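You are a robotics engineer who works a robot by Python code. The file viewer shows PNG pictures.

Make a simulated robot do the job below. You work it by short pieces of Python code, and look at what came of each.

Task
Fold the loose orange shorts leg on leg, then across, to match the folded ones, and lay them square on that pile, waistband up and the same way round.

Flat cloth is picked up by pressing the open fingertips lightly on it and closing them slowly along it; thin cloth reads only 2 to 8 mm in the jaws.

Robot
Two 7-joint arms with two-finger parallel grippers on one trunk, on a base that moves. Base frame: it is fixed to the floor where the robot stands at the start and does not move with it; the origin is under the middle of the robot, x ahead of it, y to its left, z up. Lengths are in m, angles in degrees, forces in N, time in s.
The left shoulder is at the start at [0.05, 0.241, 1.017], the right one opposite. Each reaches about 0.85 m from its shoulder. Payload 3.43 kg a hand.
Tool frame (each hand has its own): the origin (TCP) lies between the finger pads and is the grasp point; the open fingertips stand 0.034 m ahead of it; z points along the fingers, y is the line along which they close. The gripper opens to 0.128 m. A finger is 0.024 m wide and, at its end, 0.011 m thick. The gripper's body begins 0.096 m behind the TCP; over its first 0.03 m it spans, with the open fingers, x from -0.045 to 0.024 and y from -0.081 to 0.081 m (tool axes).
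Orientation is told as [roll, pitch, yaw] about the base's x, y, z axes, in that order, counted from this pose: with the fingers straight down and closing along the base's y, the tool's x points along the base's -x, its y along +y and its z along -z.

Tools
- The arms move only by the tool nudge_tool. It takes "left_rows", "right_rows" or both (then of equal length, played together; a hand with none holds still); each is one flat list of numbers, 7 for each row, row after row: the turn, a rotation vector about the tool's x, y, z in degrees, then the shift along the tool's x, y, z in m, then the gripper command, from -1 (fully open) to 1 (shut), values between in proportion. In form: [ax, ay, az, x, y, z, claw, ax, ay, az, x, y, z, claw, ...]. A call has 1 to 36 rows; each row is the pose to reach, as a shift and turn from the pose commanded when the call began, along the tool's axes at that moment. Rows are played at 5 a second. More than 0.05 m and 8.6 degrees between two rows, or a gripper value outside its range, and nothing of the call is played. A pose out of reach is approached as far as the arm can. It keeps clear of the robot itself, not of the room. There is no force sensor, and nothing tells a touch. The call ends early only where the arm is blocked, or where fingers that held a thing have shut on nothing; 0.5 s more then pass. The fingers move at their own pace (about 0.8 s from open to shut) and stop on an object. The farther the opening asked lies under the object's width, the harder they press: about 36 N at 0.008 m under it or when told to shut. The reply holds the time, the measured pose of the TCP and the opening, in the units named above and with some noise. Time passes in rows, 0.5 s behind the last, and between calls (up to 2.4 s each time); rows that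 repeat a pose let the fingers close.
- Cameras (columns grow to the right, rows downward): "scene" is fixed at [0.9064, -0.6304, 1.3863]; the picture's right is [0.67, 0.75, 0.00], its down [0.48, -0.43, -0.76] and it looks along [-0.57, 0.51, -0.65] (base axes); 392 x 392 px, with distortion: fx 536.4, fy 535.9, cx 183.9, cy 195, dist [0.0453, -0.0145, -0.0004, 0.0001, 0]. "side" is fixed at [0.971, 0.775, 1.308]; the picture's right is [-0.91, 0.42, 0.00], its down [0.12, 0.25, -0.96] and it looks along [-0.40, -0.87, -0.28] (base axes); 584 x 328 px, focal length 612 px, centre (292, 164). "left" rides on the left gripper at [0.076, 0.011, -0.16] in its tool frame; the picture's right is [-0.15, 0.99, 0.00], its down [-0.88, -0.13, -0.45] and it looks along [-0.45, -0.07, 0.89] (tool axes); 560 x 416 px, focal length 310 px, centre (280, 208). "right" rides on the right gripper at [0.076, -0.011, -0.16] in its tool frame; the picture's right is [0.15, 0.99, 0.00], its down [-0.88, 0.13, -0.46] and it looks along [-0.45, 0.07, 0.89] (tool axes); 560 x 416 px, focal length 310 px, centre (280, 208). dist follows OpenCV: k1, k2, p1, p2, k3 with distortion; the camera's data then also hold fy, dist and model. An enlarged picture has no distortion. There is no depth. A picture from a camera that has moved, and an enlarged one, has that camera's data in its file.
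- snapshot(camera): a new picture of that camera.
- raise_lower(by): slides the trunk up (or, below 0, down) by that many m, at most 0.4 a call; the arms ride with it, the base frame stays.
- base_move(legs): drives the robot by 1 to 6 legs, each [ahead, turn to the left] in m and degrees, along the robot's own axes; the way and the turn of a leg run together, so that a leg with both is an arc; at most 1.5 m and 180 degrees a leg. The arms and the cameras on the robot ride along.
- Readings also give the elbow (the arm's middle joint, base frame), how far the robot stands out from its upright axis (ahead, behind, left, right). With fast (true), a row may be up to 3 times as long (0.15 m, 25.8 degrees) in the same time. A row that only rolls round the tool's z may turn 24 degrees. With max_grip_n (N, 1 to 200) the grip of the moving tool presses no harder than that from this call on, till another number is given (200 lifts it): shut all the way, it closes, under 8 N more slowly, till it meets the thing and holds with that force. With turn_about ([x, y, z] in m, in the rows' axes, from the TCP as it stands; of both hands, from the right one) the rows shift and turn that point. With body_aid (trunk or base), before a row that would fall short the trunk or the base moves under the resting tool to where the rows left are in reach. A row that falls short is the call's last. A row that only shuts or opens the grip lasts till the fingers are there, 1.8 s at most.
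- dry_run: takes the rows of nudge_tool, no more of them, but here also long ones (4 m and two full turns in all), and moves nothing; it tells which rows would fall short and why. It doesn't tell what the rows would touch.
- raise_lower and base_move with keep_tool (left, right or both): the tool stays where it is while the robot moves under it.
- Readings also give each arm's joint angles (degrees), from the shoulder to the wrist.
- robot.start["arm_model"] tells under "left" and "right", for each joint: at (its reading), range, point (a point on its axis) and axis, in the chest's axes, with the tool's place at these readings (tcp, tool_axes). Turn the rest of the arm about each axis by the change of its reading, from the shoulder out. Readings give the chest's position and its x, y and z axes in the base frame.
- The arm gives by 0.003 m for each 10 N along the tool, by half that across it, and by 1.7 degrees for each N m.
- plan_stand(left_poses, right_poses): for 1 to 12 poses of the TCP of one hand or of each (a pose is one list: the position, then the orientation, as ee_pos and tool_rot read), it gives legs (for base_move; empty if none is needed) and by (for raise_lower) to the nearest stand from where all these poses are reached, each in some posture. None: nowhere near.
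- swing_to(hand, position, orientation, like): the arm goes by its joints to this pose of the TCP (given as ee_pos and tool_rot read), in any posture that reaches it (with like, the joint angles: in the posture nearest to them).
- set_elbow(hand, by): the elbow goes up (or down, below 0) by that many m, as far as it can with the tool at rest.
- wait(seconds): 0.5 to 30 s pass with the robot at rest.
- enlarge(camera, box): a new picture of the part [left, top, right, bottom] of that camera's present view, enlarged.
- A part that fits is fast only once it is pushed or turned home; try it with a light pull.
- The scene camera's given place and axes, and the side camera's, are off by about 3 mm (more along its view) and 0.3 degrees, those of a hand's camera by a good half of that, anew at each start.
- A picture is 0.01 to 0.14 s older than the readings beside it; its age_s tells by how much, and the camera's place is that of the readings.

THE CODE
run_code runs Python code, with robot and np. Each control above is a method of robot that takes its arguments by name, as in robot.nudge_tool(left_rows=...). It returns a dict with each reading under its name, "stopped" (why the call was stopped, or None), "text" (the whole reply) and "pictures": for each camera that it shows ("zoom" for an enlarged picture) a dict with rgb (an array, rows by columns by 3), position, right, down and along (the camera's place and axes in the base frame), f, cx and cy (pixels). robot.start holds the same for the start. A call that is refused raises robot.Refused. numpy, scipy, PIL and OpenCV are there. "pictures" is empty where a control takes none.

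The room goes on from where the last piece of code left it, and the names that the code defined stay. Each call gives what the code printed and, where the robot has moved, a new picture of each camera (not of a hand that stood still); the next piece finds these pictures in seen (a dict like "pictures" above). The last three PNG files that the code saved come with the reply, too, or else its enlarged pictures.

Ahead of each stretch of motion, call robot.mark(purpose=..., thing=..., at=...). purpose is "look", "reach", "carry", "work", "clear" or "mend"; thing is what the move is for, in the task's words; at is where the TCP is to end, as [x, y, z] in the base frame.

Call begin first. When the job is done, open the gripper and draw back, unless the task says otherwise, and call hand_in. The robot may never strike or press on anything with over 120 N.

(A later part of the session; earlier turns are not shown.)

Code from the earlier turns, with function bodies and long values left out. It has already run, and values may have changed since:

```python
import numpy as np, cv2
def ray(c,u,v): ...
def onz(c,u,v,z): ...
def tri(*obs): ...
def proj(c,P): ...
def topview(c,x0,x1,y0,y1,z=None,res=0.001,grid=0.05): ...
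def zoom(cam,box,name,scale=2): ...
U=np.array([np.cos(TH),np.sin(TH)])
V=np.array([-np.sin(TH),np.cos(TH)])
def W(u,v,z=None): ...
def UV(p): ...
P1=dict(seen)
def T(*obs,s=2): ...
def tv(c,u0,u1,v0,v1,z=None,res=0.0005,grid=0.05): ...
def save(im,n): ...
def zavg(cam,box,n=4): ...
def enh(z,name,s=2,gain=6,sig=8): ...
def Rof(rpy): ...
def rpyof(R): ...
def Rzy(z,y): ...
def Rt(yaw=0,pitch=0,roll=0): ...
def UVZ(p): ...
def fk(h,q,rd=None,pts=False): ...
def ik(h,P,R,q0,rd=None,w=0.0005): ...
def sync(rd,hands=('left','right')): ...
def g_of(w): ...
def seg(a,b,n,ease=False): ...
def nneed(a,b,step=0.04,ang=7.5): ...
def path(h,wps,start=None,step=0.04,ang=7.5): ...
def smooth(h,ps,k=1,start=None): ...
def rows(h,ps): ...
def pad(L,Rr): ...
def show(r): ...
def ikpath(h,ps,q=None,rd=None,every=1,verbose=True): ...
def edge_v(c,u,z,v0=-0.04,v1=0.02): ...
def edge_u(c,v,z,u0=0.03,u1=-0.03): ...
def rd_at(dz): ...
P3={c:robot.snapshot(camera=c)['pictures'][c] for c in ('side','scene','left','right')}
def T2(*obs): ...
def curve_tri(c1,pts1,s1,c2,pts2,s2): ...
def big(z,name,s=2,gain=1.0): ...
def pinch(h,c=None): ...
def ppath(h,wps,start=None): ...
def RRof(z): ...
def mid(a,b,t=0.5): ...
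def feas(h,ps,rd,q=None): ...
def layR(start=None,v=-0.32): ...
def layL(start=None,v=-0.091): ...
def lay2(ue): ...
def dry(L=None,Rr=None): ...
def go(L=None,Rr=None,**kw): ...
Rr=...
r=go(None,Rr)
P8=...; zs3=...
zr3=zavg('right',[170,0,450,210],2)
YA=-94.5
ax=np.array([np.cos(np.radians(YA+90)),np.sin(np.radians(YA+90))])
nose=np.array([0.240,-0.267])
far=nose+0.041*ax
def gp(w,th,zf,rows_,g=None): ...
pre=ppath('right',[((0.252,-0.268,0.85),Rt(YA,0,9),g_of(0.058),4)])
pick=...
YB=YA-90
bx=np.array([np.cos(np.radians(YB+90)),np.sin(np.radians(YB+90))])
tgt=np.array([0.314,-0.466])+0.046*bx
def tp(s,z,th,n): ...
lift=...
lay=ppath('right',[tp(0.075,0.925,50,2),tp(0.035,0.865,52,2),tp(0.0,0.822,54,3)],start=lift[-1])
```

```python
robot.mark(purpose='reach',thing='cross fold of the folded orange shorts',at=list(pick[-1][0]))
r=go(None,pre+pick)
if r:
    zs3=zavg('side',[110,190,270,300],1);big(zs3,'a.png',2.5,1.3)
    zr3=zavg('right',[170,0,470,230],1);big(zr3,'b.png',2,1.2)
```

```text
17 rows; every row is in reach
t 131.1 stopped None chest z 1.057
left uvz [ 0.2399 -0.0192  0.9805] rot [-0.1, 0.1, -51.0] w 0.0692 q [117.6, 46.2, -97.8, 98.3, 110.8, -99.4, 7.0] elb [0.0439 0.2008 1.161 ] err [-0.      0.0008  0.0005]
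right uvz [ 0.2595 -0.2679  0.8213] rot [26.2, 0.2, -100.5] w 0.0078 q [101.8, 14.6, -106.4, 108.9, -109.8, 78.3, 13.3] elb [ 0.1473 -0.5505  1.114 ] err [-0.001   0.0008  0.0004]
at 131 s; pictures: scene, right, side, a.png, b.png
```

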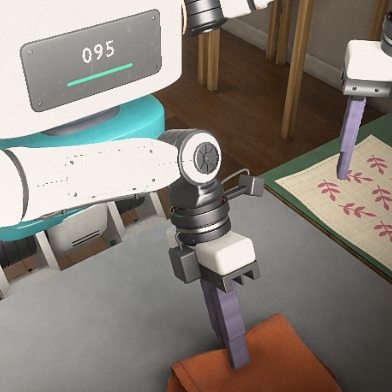

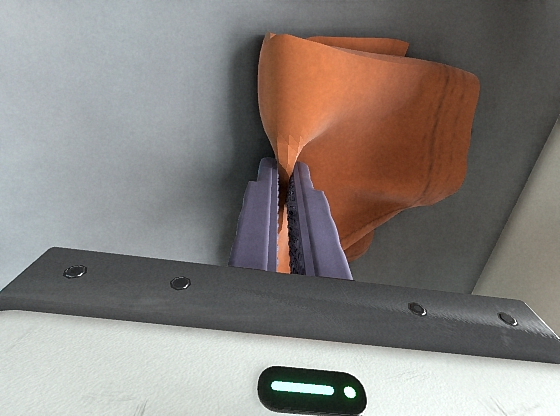

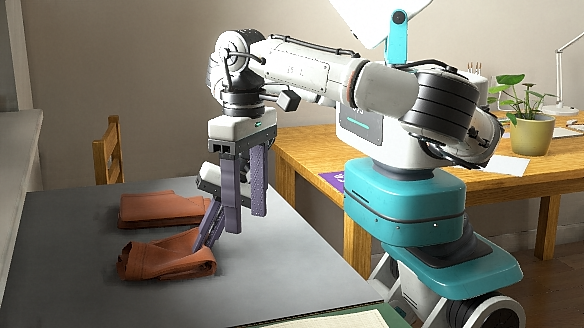

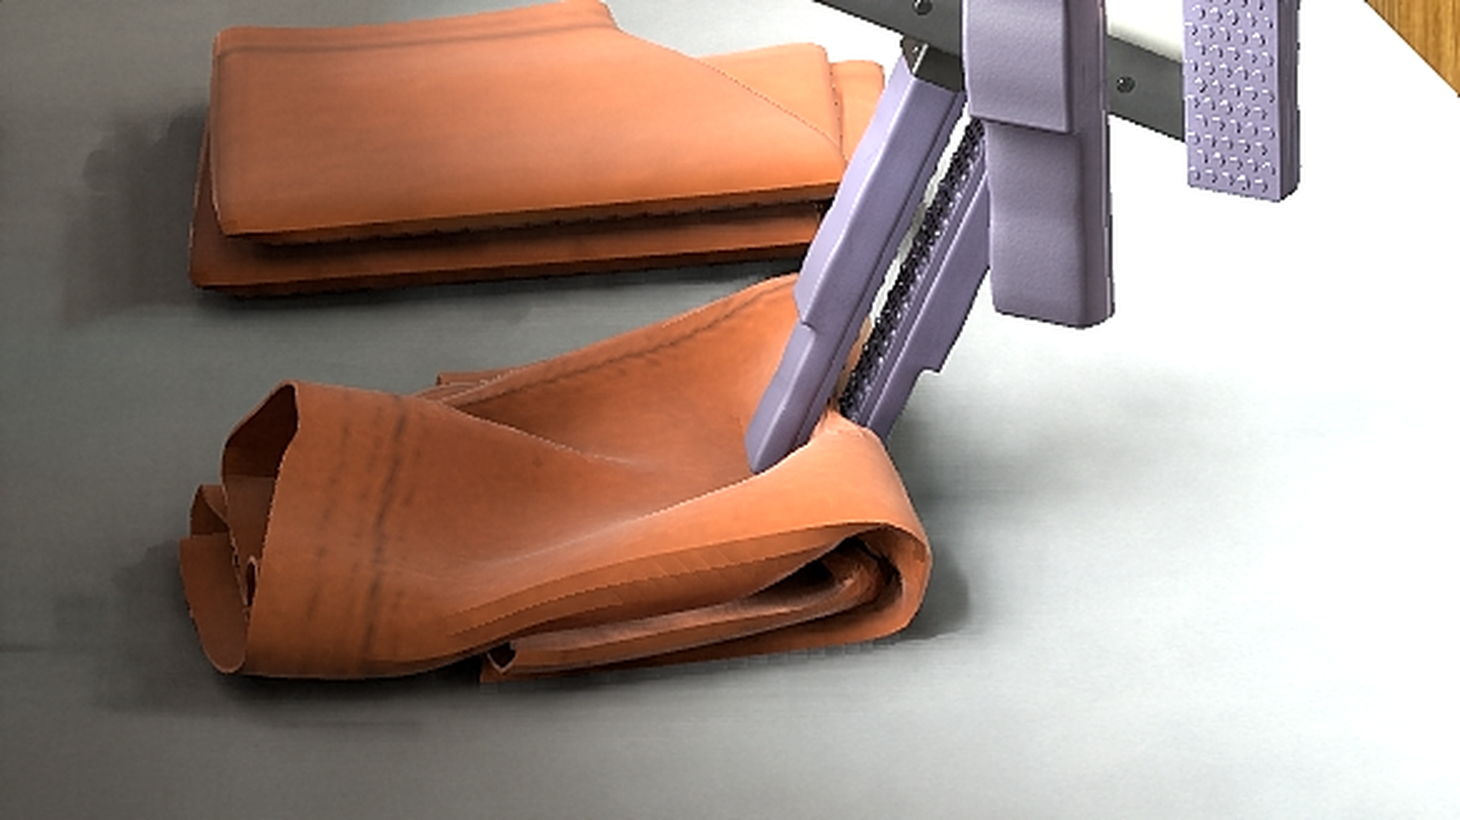

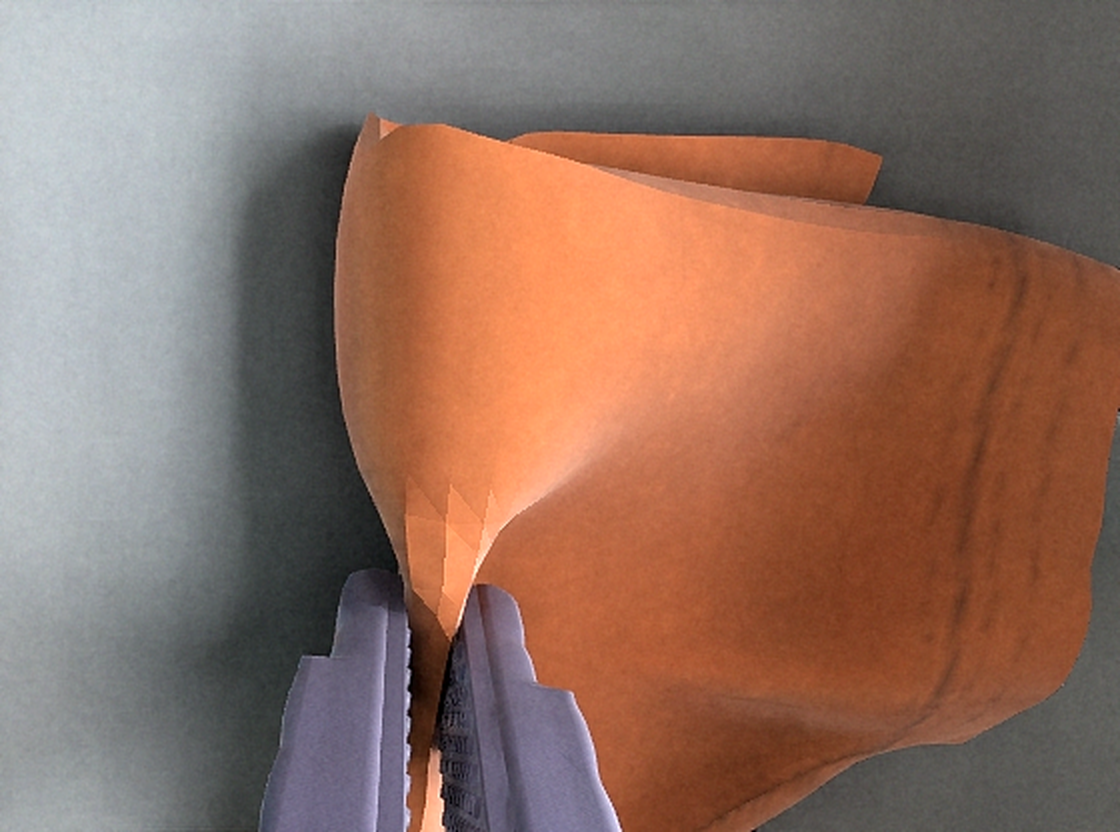

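```python
robot.mark(purpose='carry',thing='folded orange shorts, onto the pile',at=list(lay[-1][0]))
r=go(None,lift[:5])
if r:
    zs3=zavg('side',[100,160,280,290],1);big(zs3,'a.png',2.5,1.3)
    zsw=zavg('scene',[130,230,350,392],1);big(zsw,'b.png',2.5,1.2)
```

```text
5 rows; every row is in reach
t 132.6 stopped None chest z 1.0566
left uvz [ 0.2404 -0.0194  0.9802] rot [-0.1, 0.1, -51.0] w 0.0692 q [117.6, 46.2, -97.8, 98.2, 110.8, -99.5, 6.9] elb [0.0439 0.2008 1.16  ] err [0.0005 0.0006 0.0002]
right uvz [ 0.2849 -0.273   0.9414] rot [47.8, 0.0, -100.7] w 0.0072 q [114.6, 14.4, -103.8, 116.5, -117.8, 87.3, 20.0] elb [ 0.127  -0.5486  1.179 ] err [ 0.0001  0.     -0.0014]
at 133 s; pictures: scene, right, side, a.png, b.png
```

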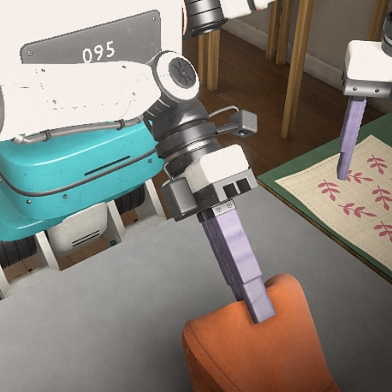

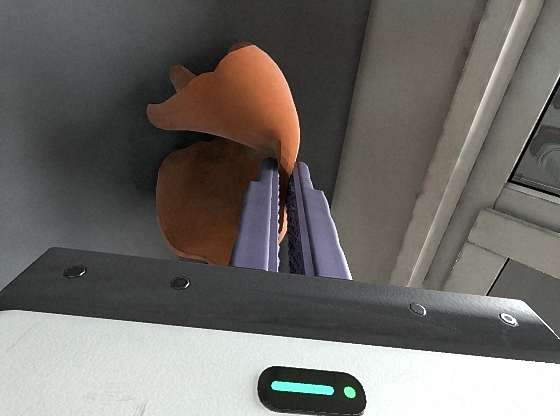

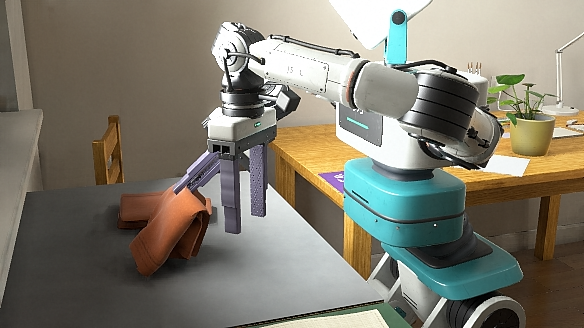

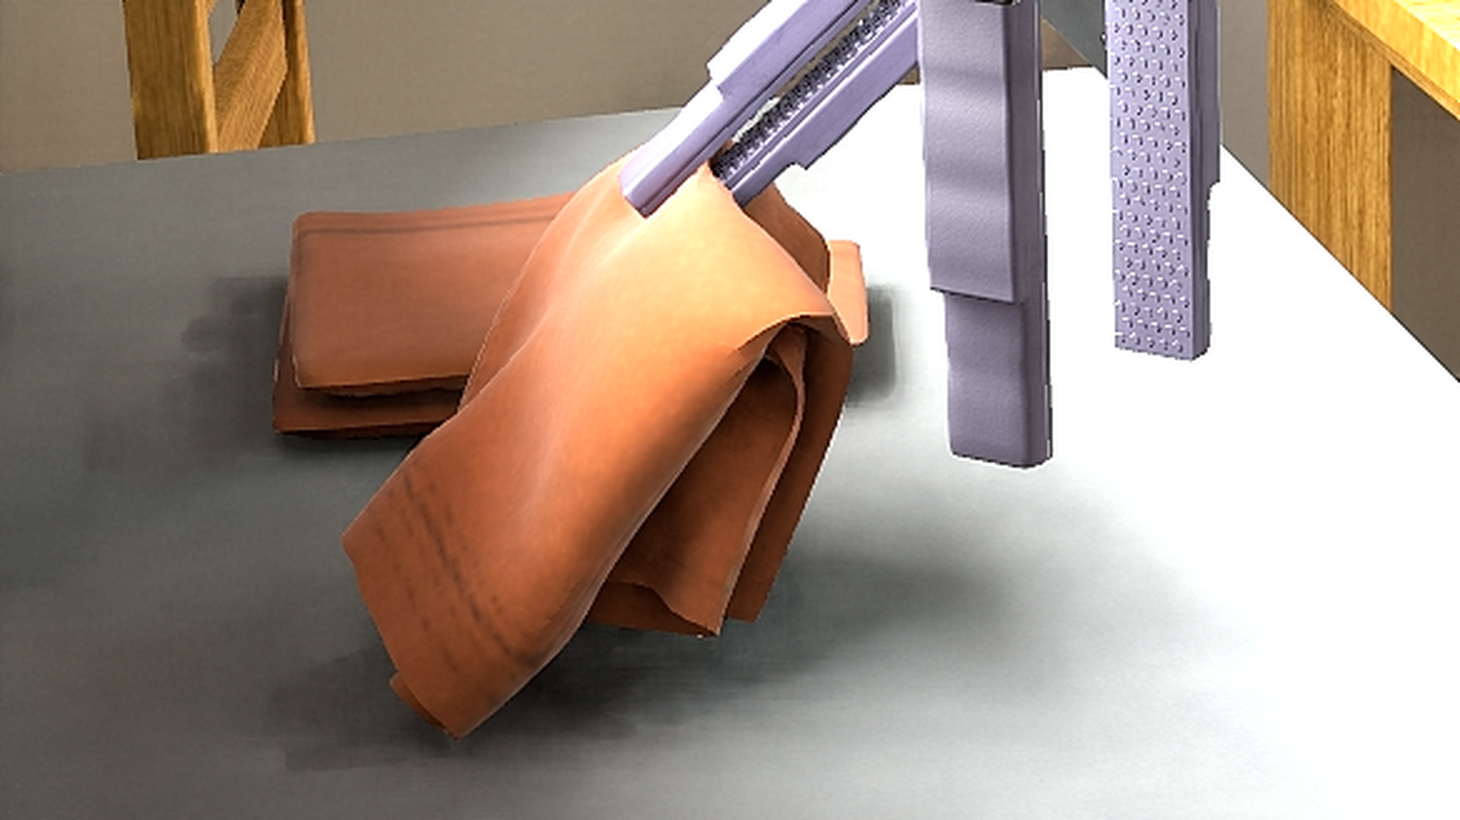

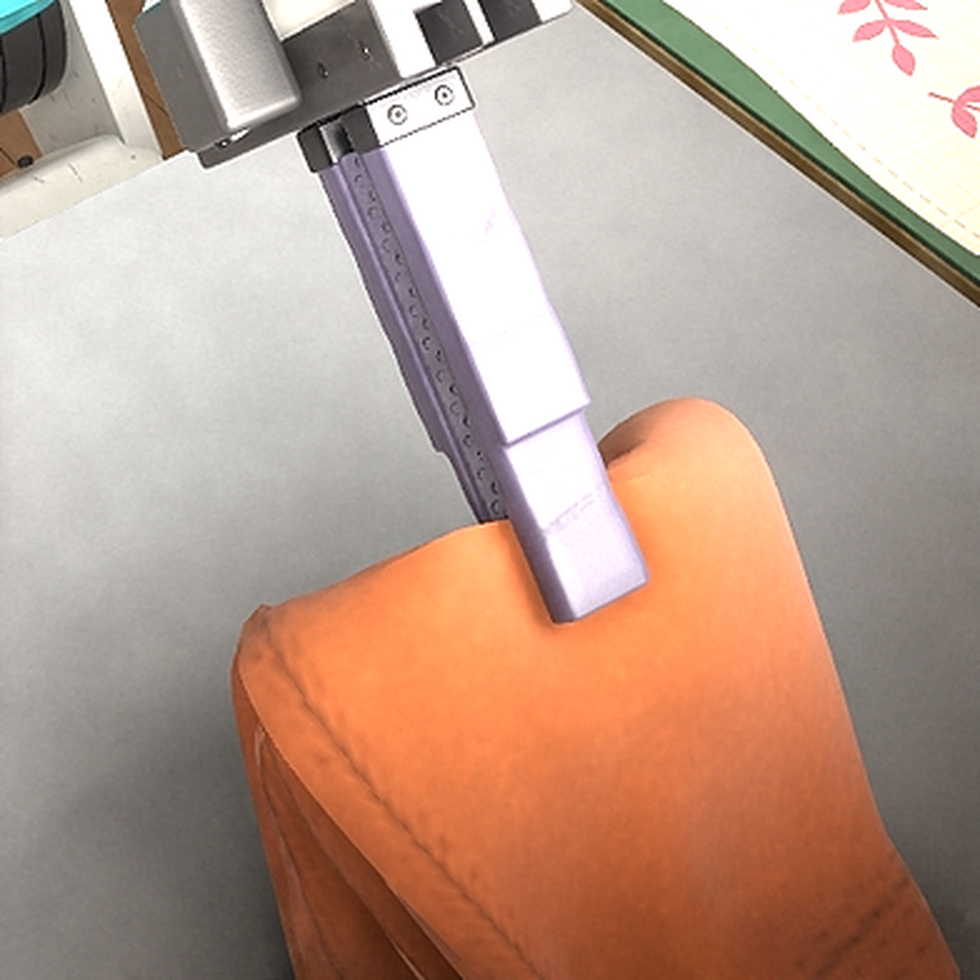

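```python
car=ppath('right',[((0.315,-0.31,0.968),Rt(YA-12,0,50),1,3),tp(0.125,0.965,54,12)])
lay=ppath('right',[tp(0.125,0.925,54,2),tp(0.085,0.895,55,2),tp(0.04,0.862,55,2),tp(0.0,0.826,55,3)],start=car[-1])
if dry(None,car+lay):
    r=go(None,smooth('right',car))
    zs3=zavg('side',[90,110,270,245],1);big(zs3,'a.png',2.5,1.3)
    zr3=zavg('right',[60,0,400,260],1);big(zr3,'b.png',2,1.2)
```

```text
24 rows; every row is in reach
15 rows; every row is in reach
t 137.3 stopped None chest z 1.0574
left uvz [ 0.2405 -0.0191  0.9801] rot [-0.2, 0.1, -51.0] w 0.0692 q [117.6, 46.3, -97.9, 98.4, 110.7, -99.4, 7.0] elb [0.0438 0.2018 1.161 ] err [0.0006 0.0009 0.0001]
right uvz [ 0.302  -0.6093  0.9824] rot [53.9, -0.2, 169.1] w 0.007 q [123.5, 24.2, -130.9, 83.7, -91.0, 112.5, 46.4] elb [ 0.0967 -0.6041  1.206 ] err [-0.0008 -0.0001 -0.0026]
at 138 s; pictures: scene, right, side, a.png, b.png
```

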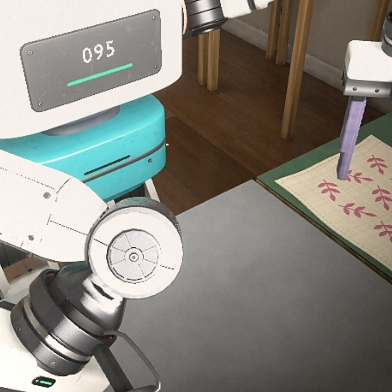

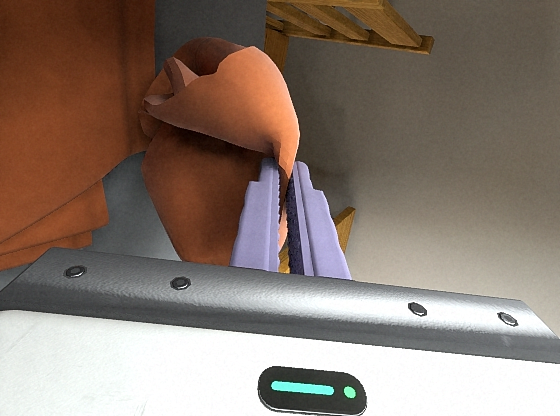

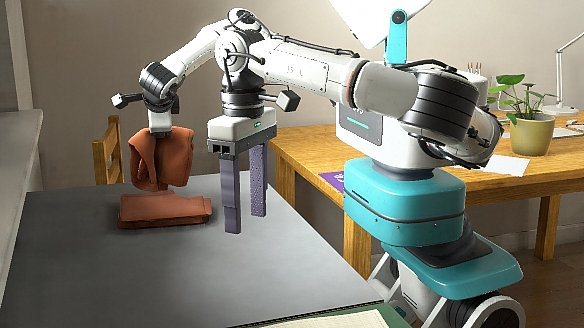

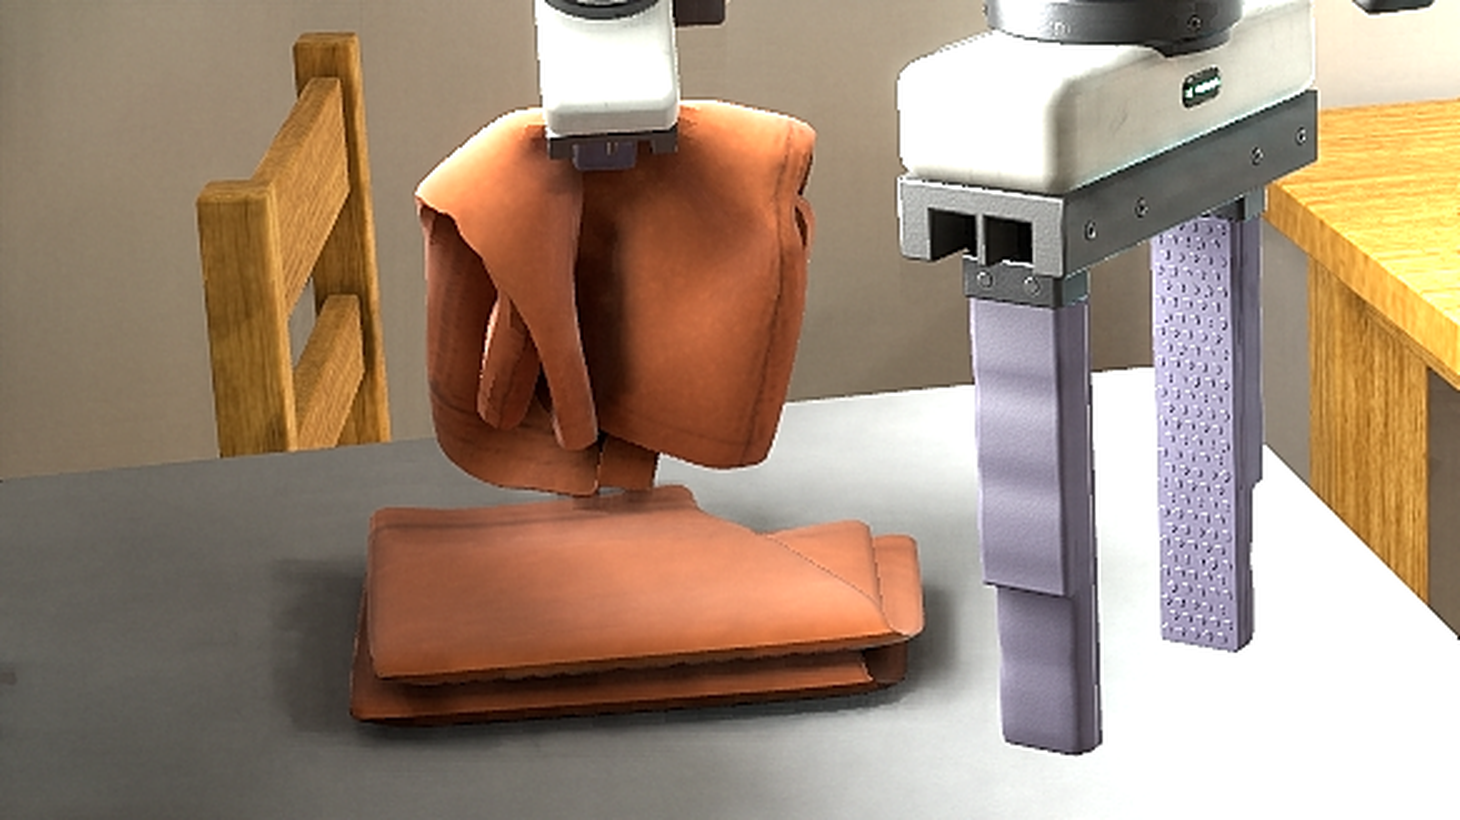

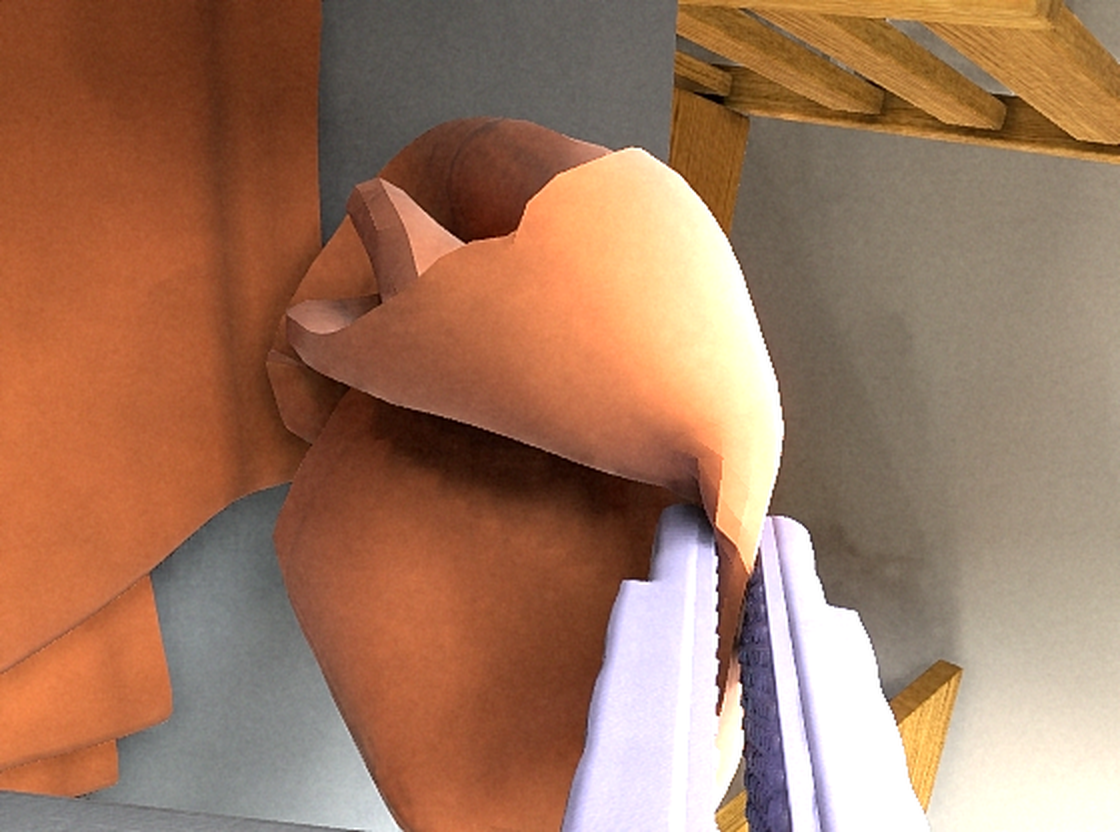

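```python
zs4=zavg('side',[118,115,208,200],2);big(zs4,'a.png',2.5,1.4)
print('tip',pinch('right'))
print('low inner',T2((zs3,578,448,2.5),(zr3,290,320,2)))
print('up inner',T2((zs3,492,425,2.5),(zr3,370,185,2)))
print('fold inner',T2((zs3,418,195,2.5),(zr3,635,150,2)))
print('waist',T2((zs3,598,492,2.5),(zr3,268,360,2)))
print('waist inner',T2((zs3,440,445,2.5),(zr3,400,150,2)))
curve_tri(zs3,[(750,467),(700,462),(650,448),(610,432)],2.5,zr3,[(345,395),(310,445),(290,490),(275,540),(290,590),(330,670),(400,830)],2)
```

```text
tip [ 0.3006 -0.6365  0.965 ]
low inner (array([ 0.322 , -0.6236,  0.8365]), [0.0035, 0.0035])
up inner (array([ 0.3535, -0.6437,  0.8442]), [0.0029, 0.0029])
fold inner (array([ 0.3754, -0.6164,  0.9504]), [0.0008, 0.0008])
waist (array([ 0.311 , -0.6278,  0.8164]), [0.0003, 0.0003])
waist inner (array([ 0.3668, -0.6617,  0.8327]), [0.004, 0.004])
(750, 467) [ 0.2495 -0.6211  0.8226] [0.0, 0.0] 287 581
(700, 462) [ 0.2703 -0.6183  0.8279] [0.0001, 0.0001] 280 523
(650, 448) [ 0.2896 -0.6241  0.8342] [0.0001, 0.0001] 305 457
(610, 432) [ 0.3045 -0.6322  0.8402] [0.0, 0.0] 340 403
at 139 s; pictures: a.png
```

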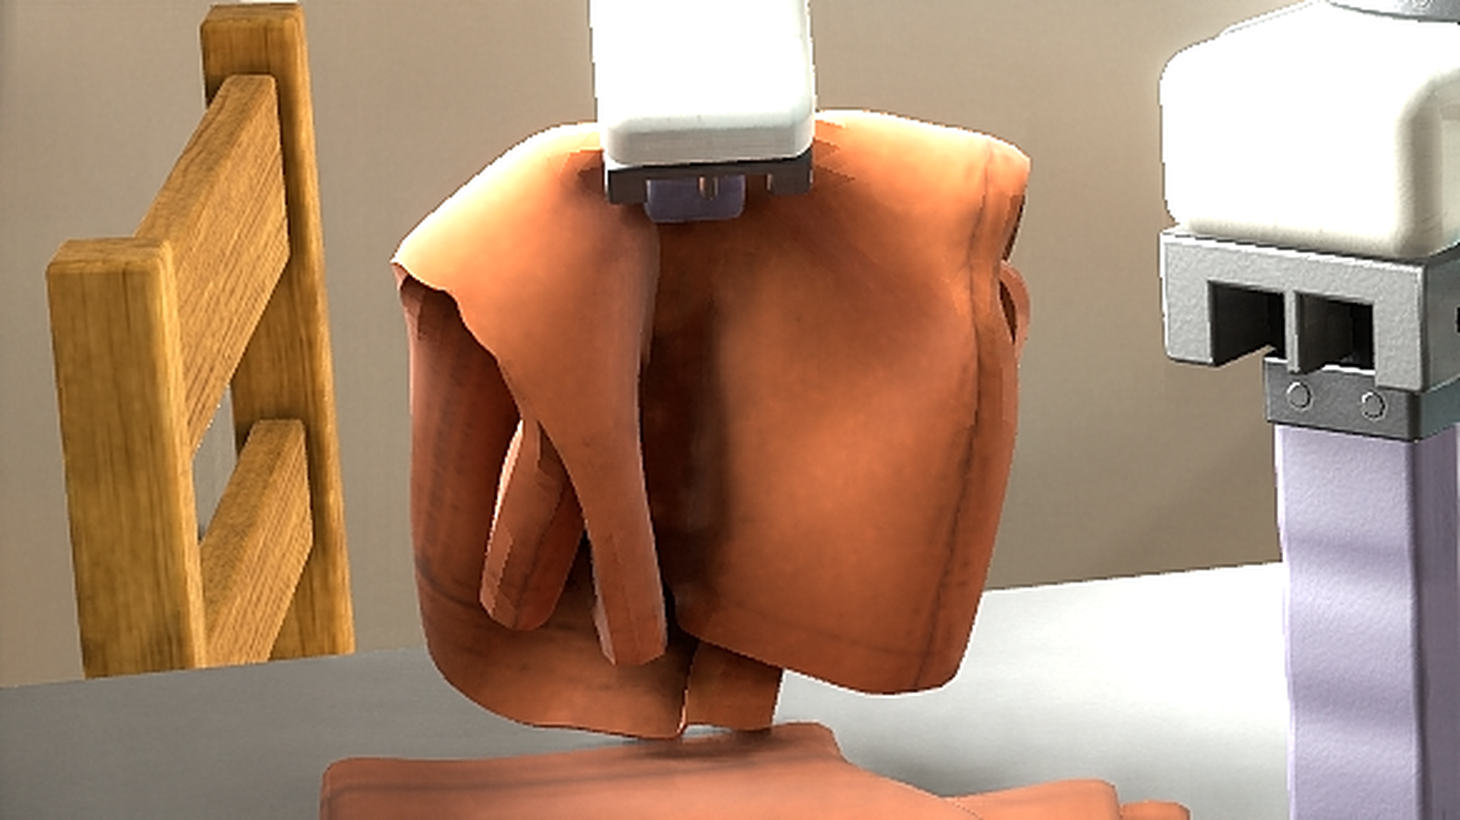

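```python
Rb=lambda th: Rt(YB,0,th)
d1=ppath('right',[((0.322,-0.70,0.968),Rb(54),1,2),((0.328,-0.712,0.934),Rb(54),1,2),((0.326,-0.66,0.916),Rb(55),1,3),((0.306,-0.605,0.892),Rb(55),1,3)])
d2=ppath('right',[((0.296,-0.555,0.862),Rb(55),1,3),((0.311,-0.50,0.83),Rb(55),1,3)],start=d1[-1])
if dry(None,d1+d2):
    r=go(None,d1)
    zs3=zavg('side',[90,130,250,250],1);big(zs3,'a.png',2.5,1.3)
    zr3=zavg('right',[60,0,400,260],1);big(zr3,'b.png',2,1.2)
```

```text
16 rows; every row is in reach
10 rows; every row is in reach
t 141.2 stopped None chest z 1.0563
left uvz [ 0.2404 -0.0195  0.9803] rot [-0.2, 0.1, -51.0] w 0.0692 q [117.7, 46.2, -97.8, 98.2, 110.9, -99.5, 6.9] elb [0.0439 0.2008 1.16  ] err [0.0005 0.0005 0.0003]
right uvz [ 0.3074 -0.5777  0.9093] rot [54.7, 0.0, 169.2] w 0.007 q [114.3, 18.9, -131.0, 81.7, -91.4, 109.3, 54.3] elb [ 0.125 -0.577  1.167] err [-0.0008 -0.0004 -0.0022]
at 141 s; pictures: scene, right, side, a.png, b.png
```

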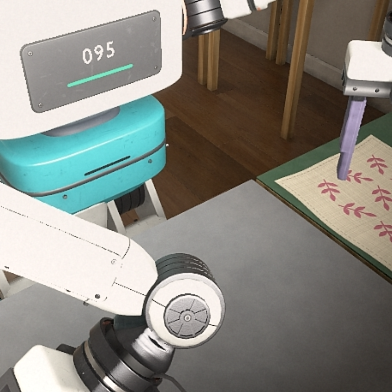

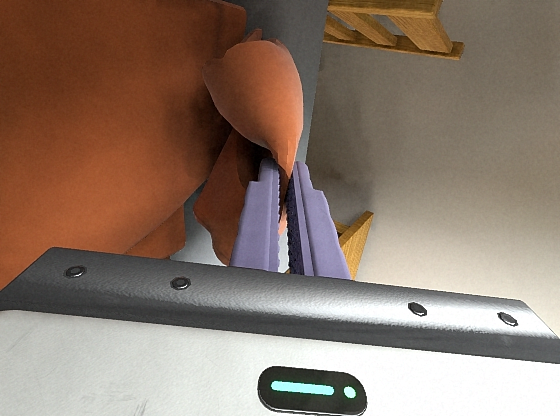

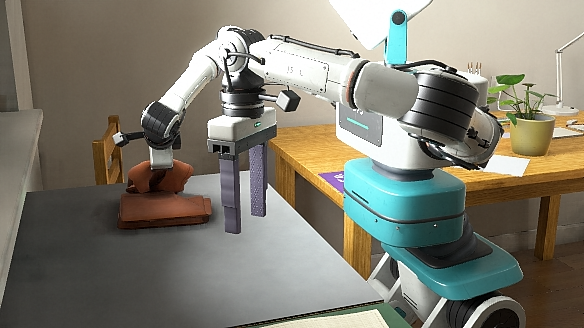

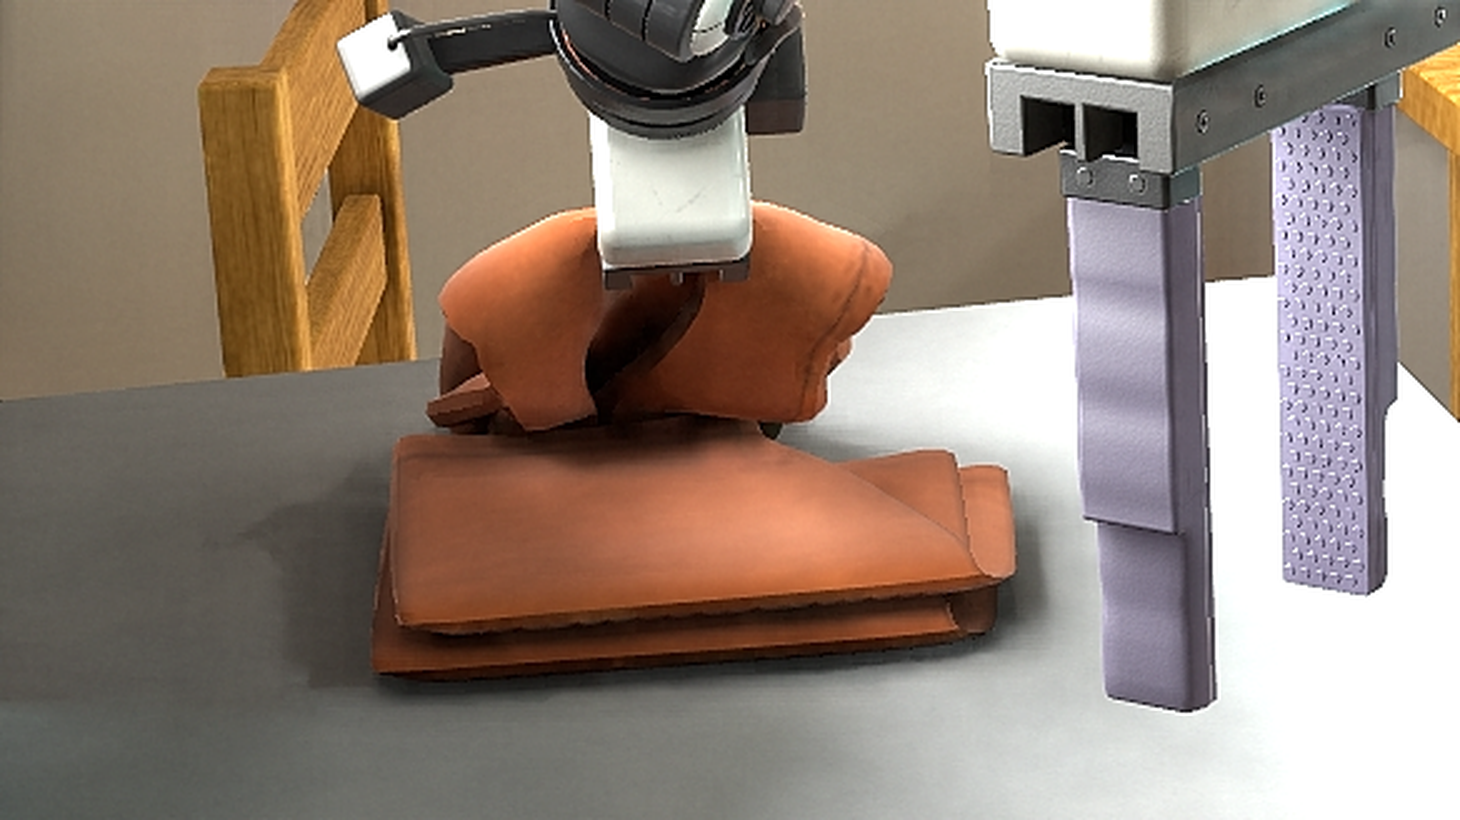

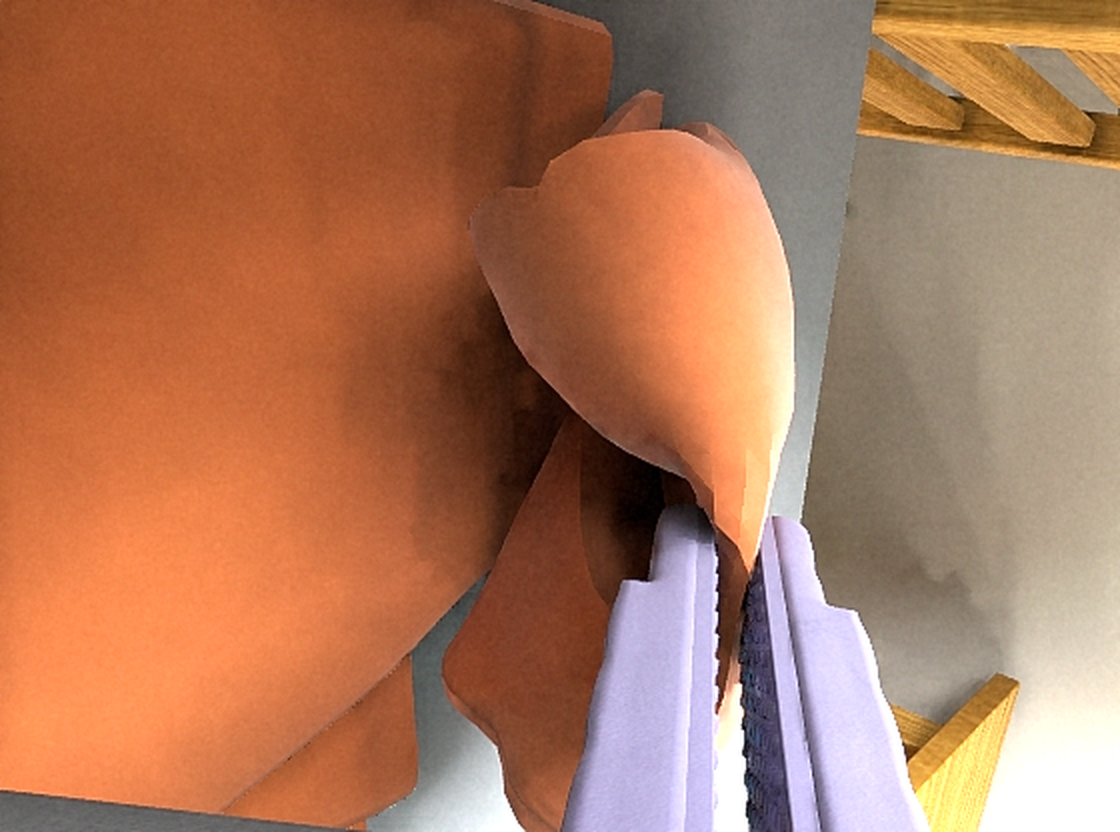

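```python
r=go(None,d2)
if r:
    zs3=zavg('side',[90,140,250,260],1);big(zs3,'a.png',2.5,1.3)
    zr3=zavg('right',[60,0,400,260],1);big(zr3,'b.png',2,1.2)
```

```text
6 rows; every row is in reach
t 143.1 stopped None chest z 1.0563
left uvz [ 0.2403 -0.0194  0.9803] rot [-0.1, 0.1, -51.0] w 0.0692 q [117.7, 46.2, -97.8, 98.2, 110.8, -99.5, 7.0] elb [0.0439 0.2008 1.16  ] err [0.0004 0.0006 0.0003]
right uvz [ 0.312  -0.4724  0.8477] rot [54.8, -0.1, 169.1] w 0.007 q [102.6, 2.6, -127.6, 67.0, -88.3, 110.9, 60.0] elb [ 0.1528 -0.4885  1.112 ] err [-0.0012 -0.0001 -0.0018]
at 143 s; pictures: scene, right, side, a.png, b.png
```

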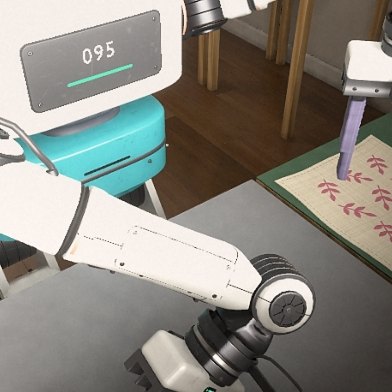

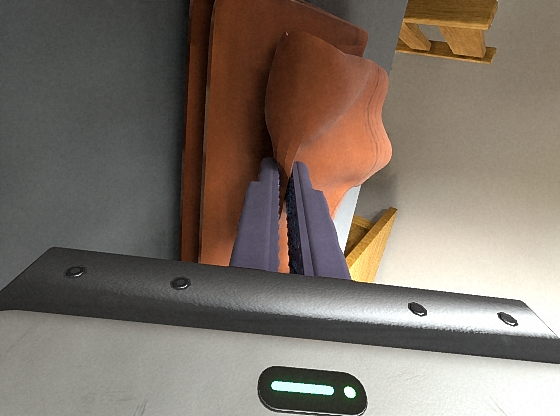

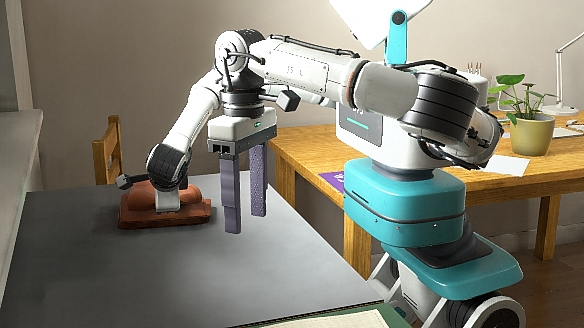

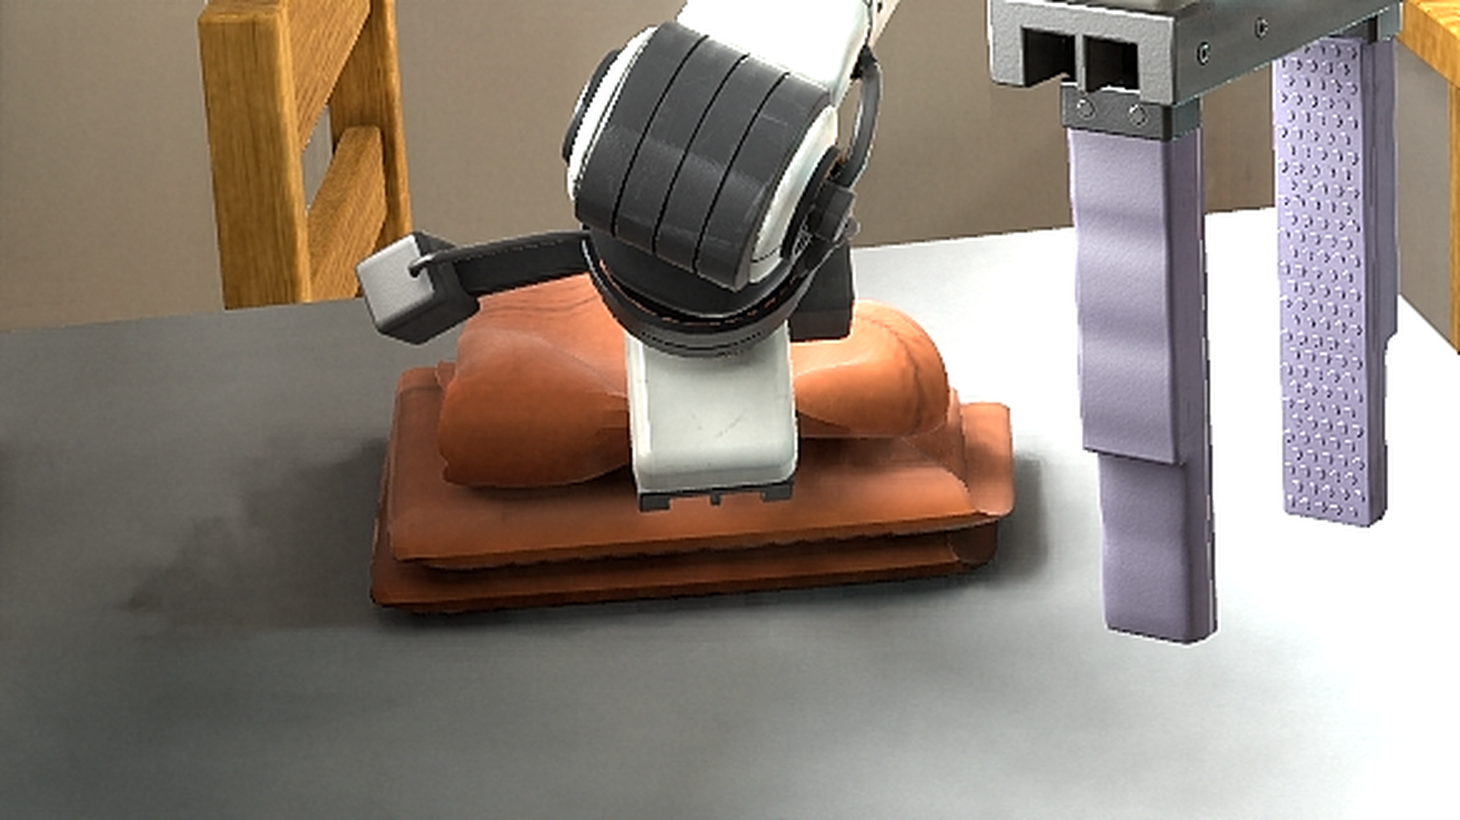

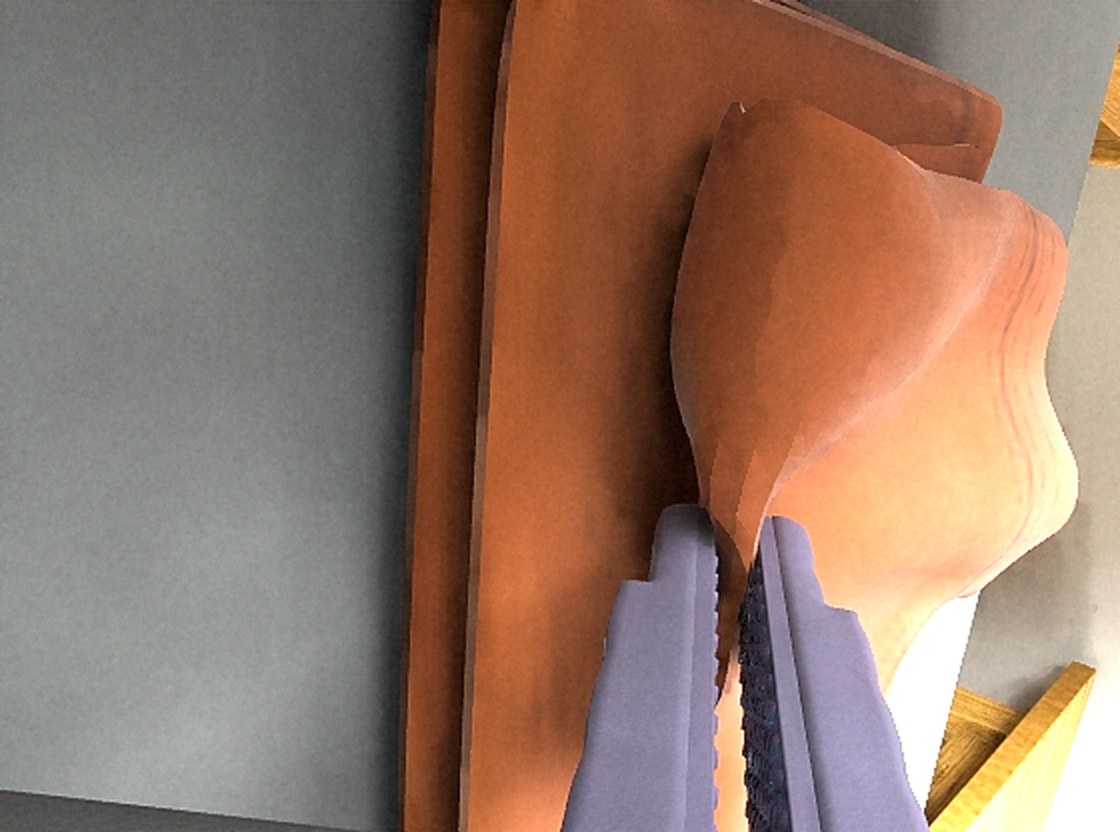

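```python
print('my fold inner end',T2((zs3,441,455,2.5),(zr3,738,105,2)))
print('pile waist inner',T2((zs3,400,372,2.5),(zr3,998,105,2)))
print('my upper leg inner hem',T2((zs3,438,365,2.5),(zr3,978,147,2)))
print('pile fold edge',[UVZ(onz(zr3,u/2,v/2,0.806)) for u,v in [(510,20),(485,300),(465,700)]])
o,d=ray(zr3,757/2,570/2);print('nose in jaws',[UVZ(o+d*t) for t in (0.175,0.18,0.185)], pinch('right'))
for u in (0.30,0.33,0.36):
    o,d=ray(zr3,1075/2,480/2);t=(u-UV(o)[0])/(d[:2]@U);print('band',UVZ(o+d*t))
for v in (-0.62,-0.64):
  for p in [(1075,480),(1045,370),(1062,240)]:
    o,d=ray(zr3,p[0]/2,p[1]/2);t=(v-UV(o)[1])/(d[:2]@V);print('band at v',UVZ(o+d*t))
for v in (-0.48,-0.50):
    o,d=ray(zs3,948/2.5,400/2.5);t=(v-UV(o)[1])/(d[:2]@V);print('outer end',UVZ(o+d*t))
zr4=zavg('right',[240,10,420,250],2);big(zr4,'a.png',2,1.2)
zs4=zavg('side',[112,165,217,232],2);big(zs4,'b.png',2.5,1.3)
```

```text
my fold inner end (array([ 0.395 , -0.4772,  0.8369]), [0.0005, 0.0005])
pile waist inner (array([ 0.3988, -0.6229,  0.8178]), [0.0015, 0.0015])
my upper leg inner hem (array([ 0.3902, -0.5556,  0.8419]), [0.0, 0.0])
pile fold edge [array([ 0.4017, -0.4623,  0.806 ]), array([ 0.3635, -0.4563,  0.806 ]), array([ 0.2905, -0.4489,  0.806 ])]
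nose in jaws [array([ 0.3244, -0.4778,  0.8497]), array([ 0.3222, -0.4817,  0.8474]), array([ 0.3201, -0.4856,  0.8451])] [ 0.311 -0.5    0.83 ]
band [ 0.3    -0.6516  0.8562]
band [ 0.33   -0.5576  0.8788]
band [ 0.36   -0.4637  0.9015]
band at v [ 0.3101 -0.62    0.8638]
band at v [ 0.3369 -0.62    0.8476]
band at v [ 0.3694 -0.62    0.8432]
band at v [ 0.3037 -0.64    0.859 ]
band at v [ 0.3325 -0.64    0.8416]
band at v [ 0.3672 -0.64    0.8369]
outer end [ 0.2282 -0.48    0.8361]
outer end [ 0.2247 -0.5     0.829 ]
at 143 s; pictures: a.png, b.png
```

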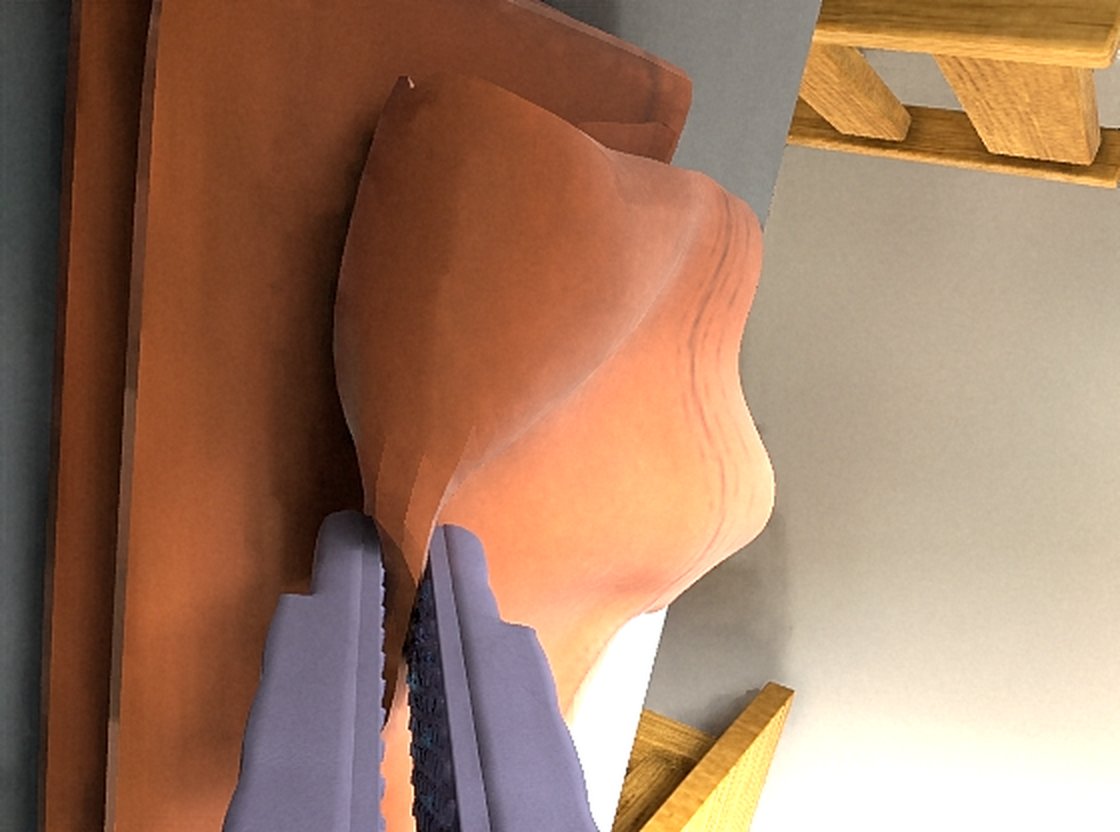

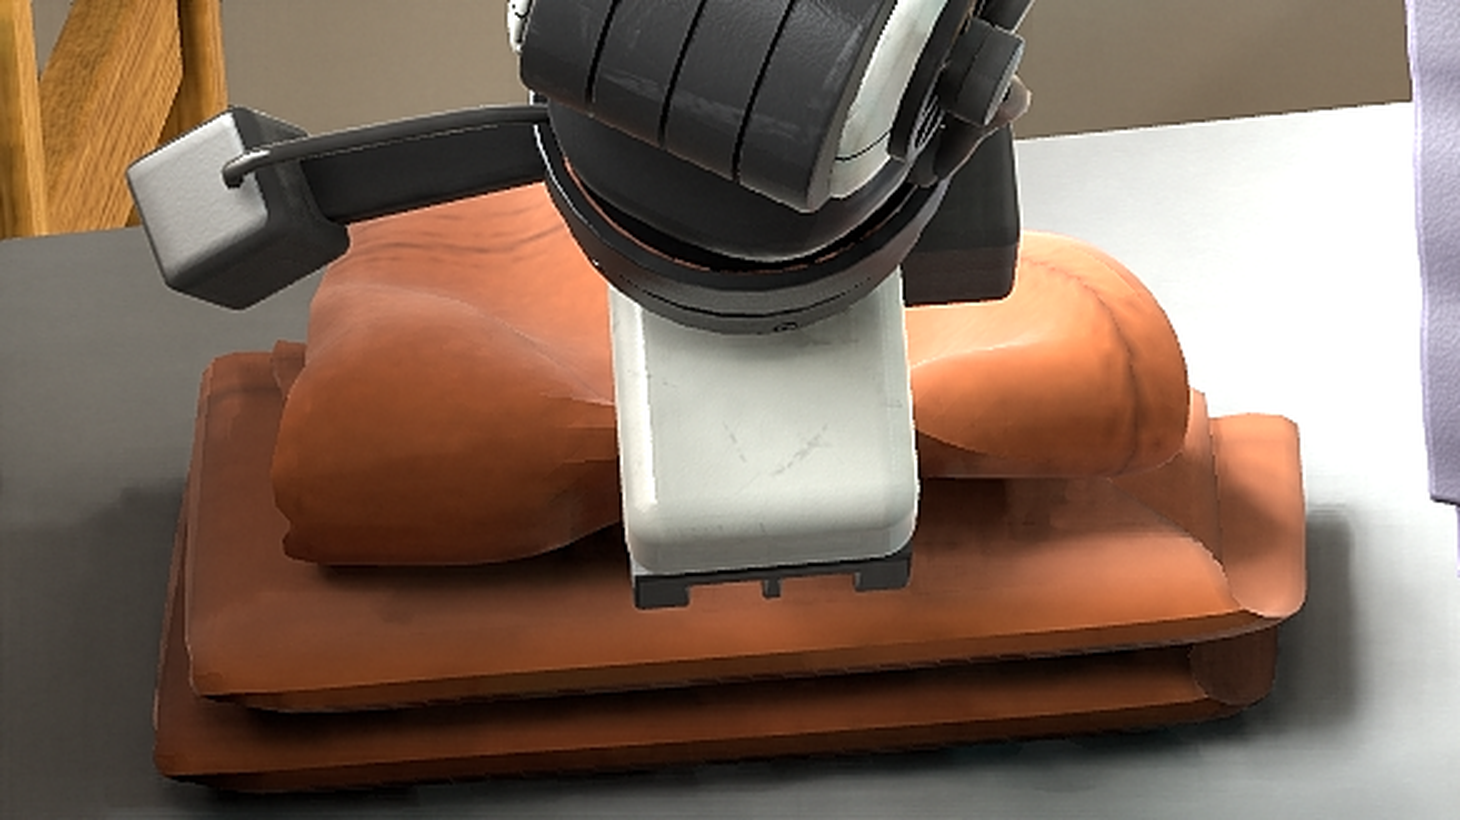

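```python
set_=ppath('right',[((0.315,-0.491,0.8245),Rb(53),1,2)])
r=go(None,set_)
robot.mark(purpose='clear',thing='folded orange shorts on the pile',at=list(W(0.30,-0.52,0.98)))
out=ppath('right',[((0.3145,-0.497,0.8325),Rb(49),g_of(0.028),3),((0.3145,-0.497,0.8325),Rb(47),g_of(0.028),1),((0.317,-0.465,0.833),Rb(40),None,3),((0.319,-0.44,0.845),Rb(35),None,2),((0.315,-0.445,0.90),Rb(22),g_of(0.07),2),((0.30,-0.53,0.955),Rb(0),g_of(0.11),4)])
r=go(None,out)
if r:
    P9={c:robot.snapshot(camera=c)['pictures'][c] for c in ('right',)}
    zs3=zavg('side',[105,165,225,240],2);big(zs3,'a.png',2.5,1.3)
    zr3=zavg('right',[130,30,450,280],2);big(zr3,'b.png',2,1.2)
    save(tv(P9['right'],0.13,0.47,-0.72,-0.38,z=0.83,res=0.0004),'c.png')
```

```text
2 rows; every row is in reach
t 144.0 stopped None chest z 1.0563
left uvz [ 0.2403 -0.0193  0.9803] rot [-0.1, 0.1, -51.0] w 0.0692 q [117.7, 46.2, -97.8, 98.2, 110.8, -99.5, 6.9] elb [0.0439 0.2008 1.16  ] err [0.0004 0.0007 0.0003]
right uvz [ 0.3163 -0.4644  0.8434] rot [52.9, 0.0, 169.2] w 0.007 q [102.0, 2.0, -126.8, 65.3, -88.2, 109.9, 59.4] elb [ 0.1533 -0.4844  1.109 ] err [-0.0008 -0.0004 -0.0016]
15 rows; every row is in reach
t 147.6 stopped None chest z 1.0566
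left uvz [ 0.2404 -0.019   0.98  ] rot [-0.2, 0.1, -51.0] w 0.0692 q [117.6, 46.3, -97.8, 98.3, 110.8, -99.5, 6.9] elb [0.0439 0.2008 1.16  ] err [0.0005 0.001  0.    ]
right uvz [ 0.2993 -0.5297  0.9877] rot [-0.4, 0.1, 169.5] w 0.1095 q [119.2, 45.2, -103.6, 83.3, -70.4, 99.4, 42.4] elb [ 0.0544 -0.6972  1.166 ] err [-0.0007  0.0004 -0.0013]
at 148 s; pictures: scene, right, side, a.png, b.png, c.png
```

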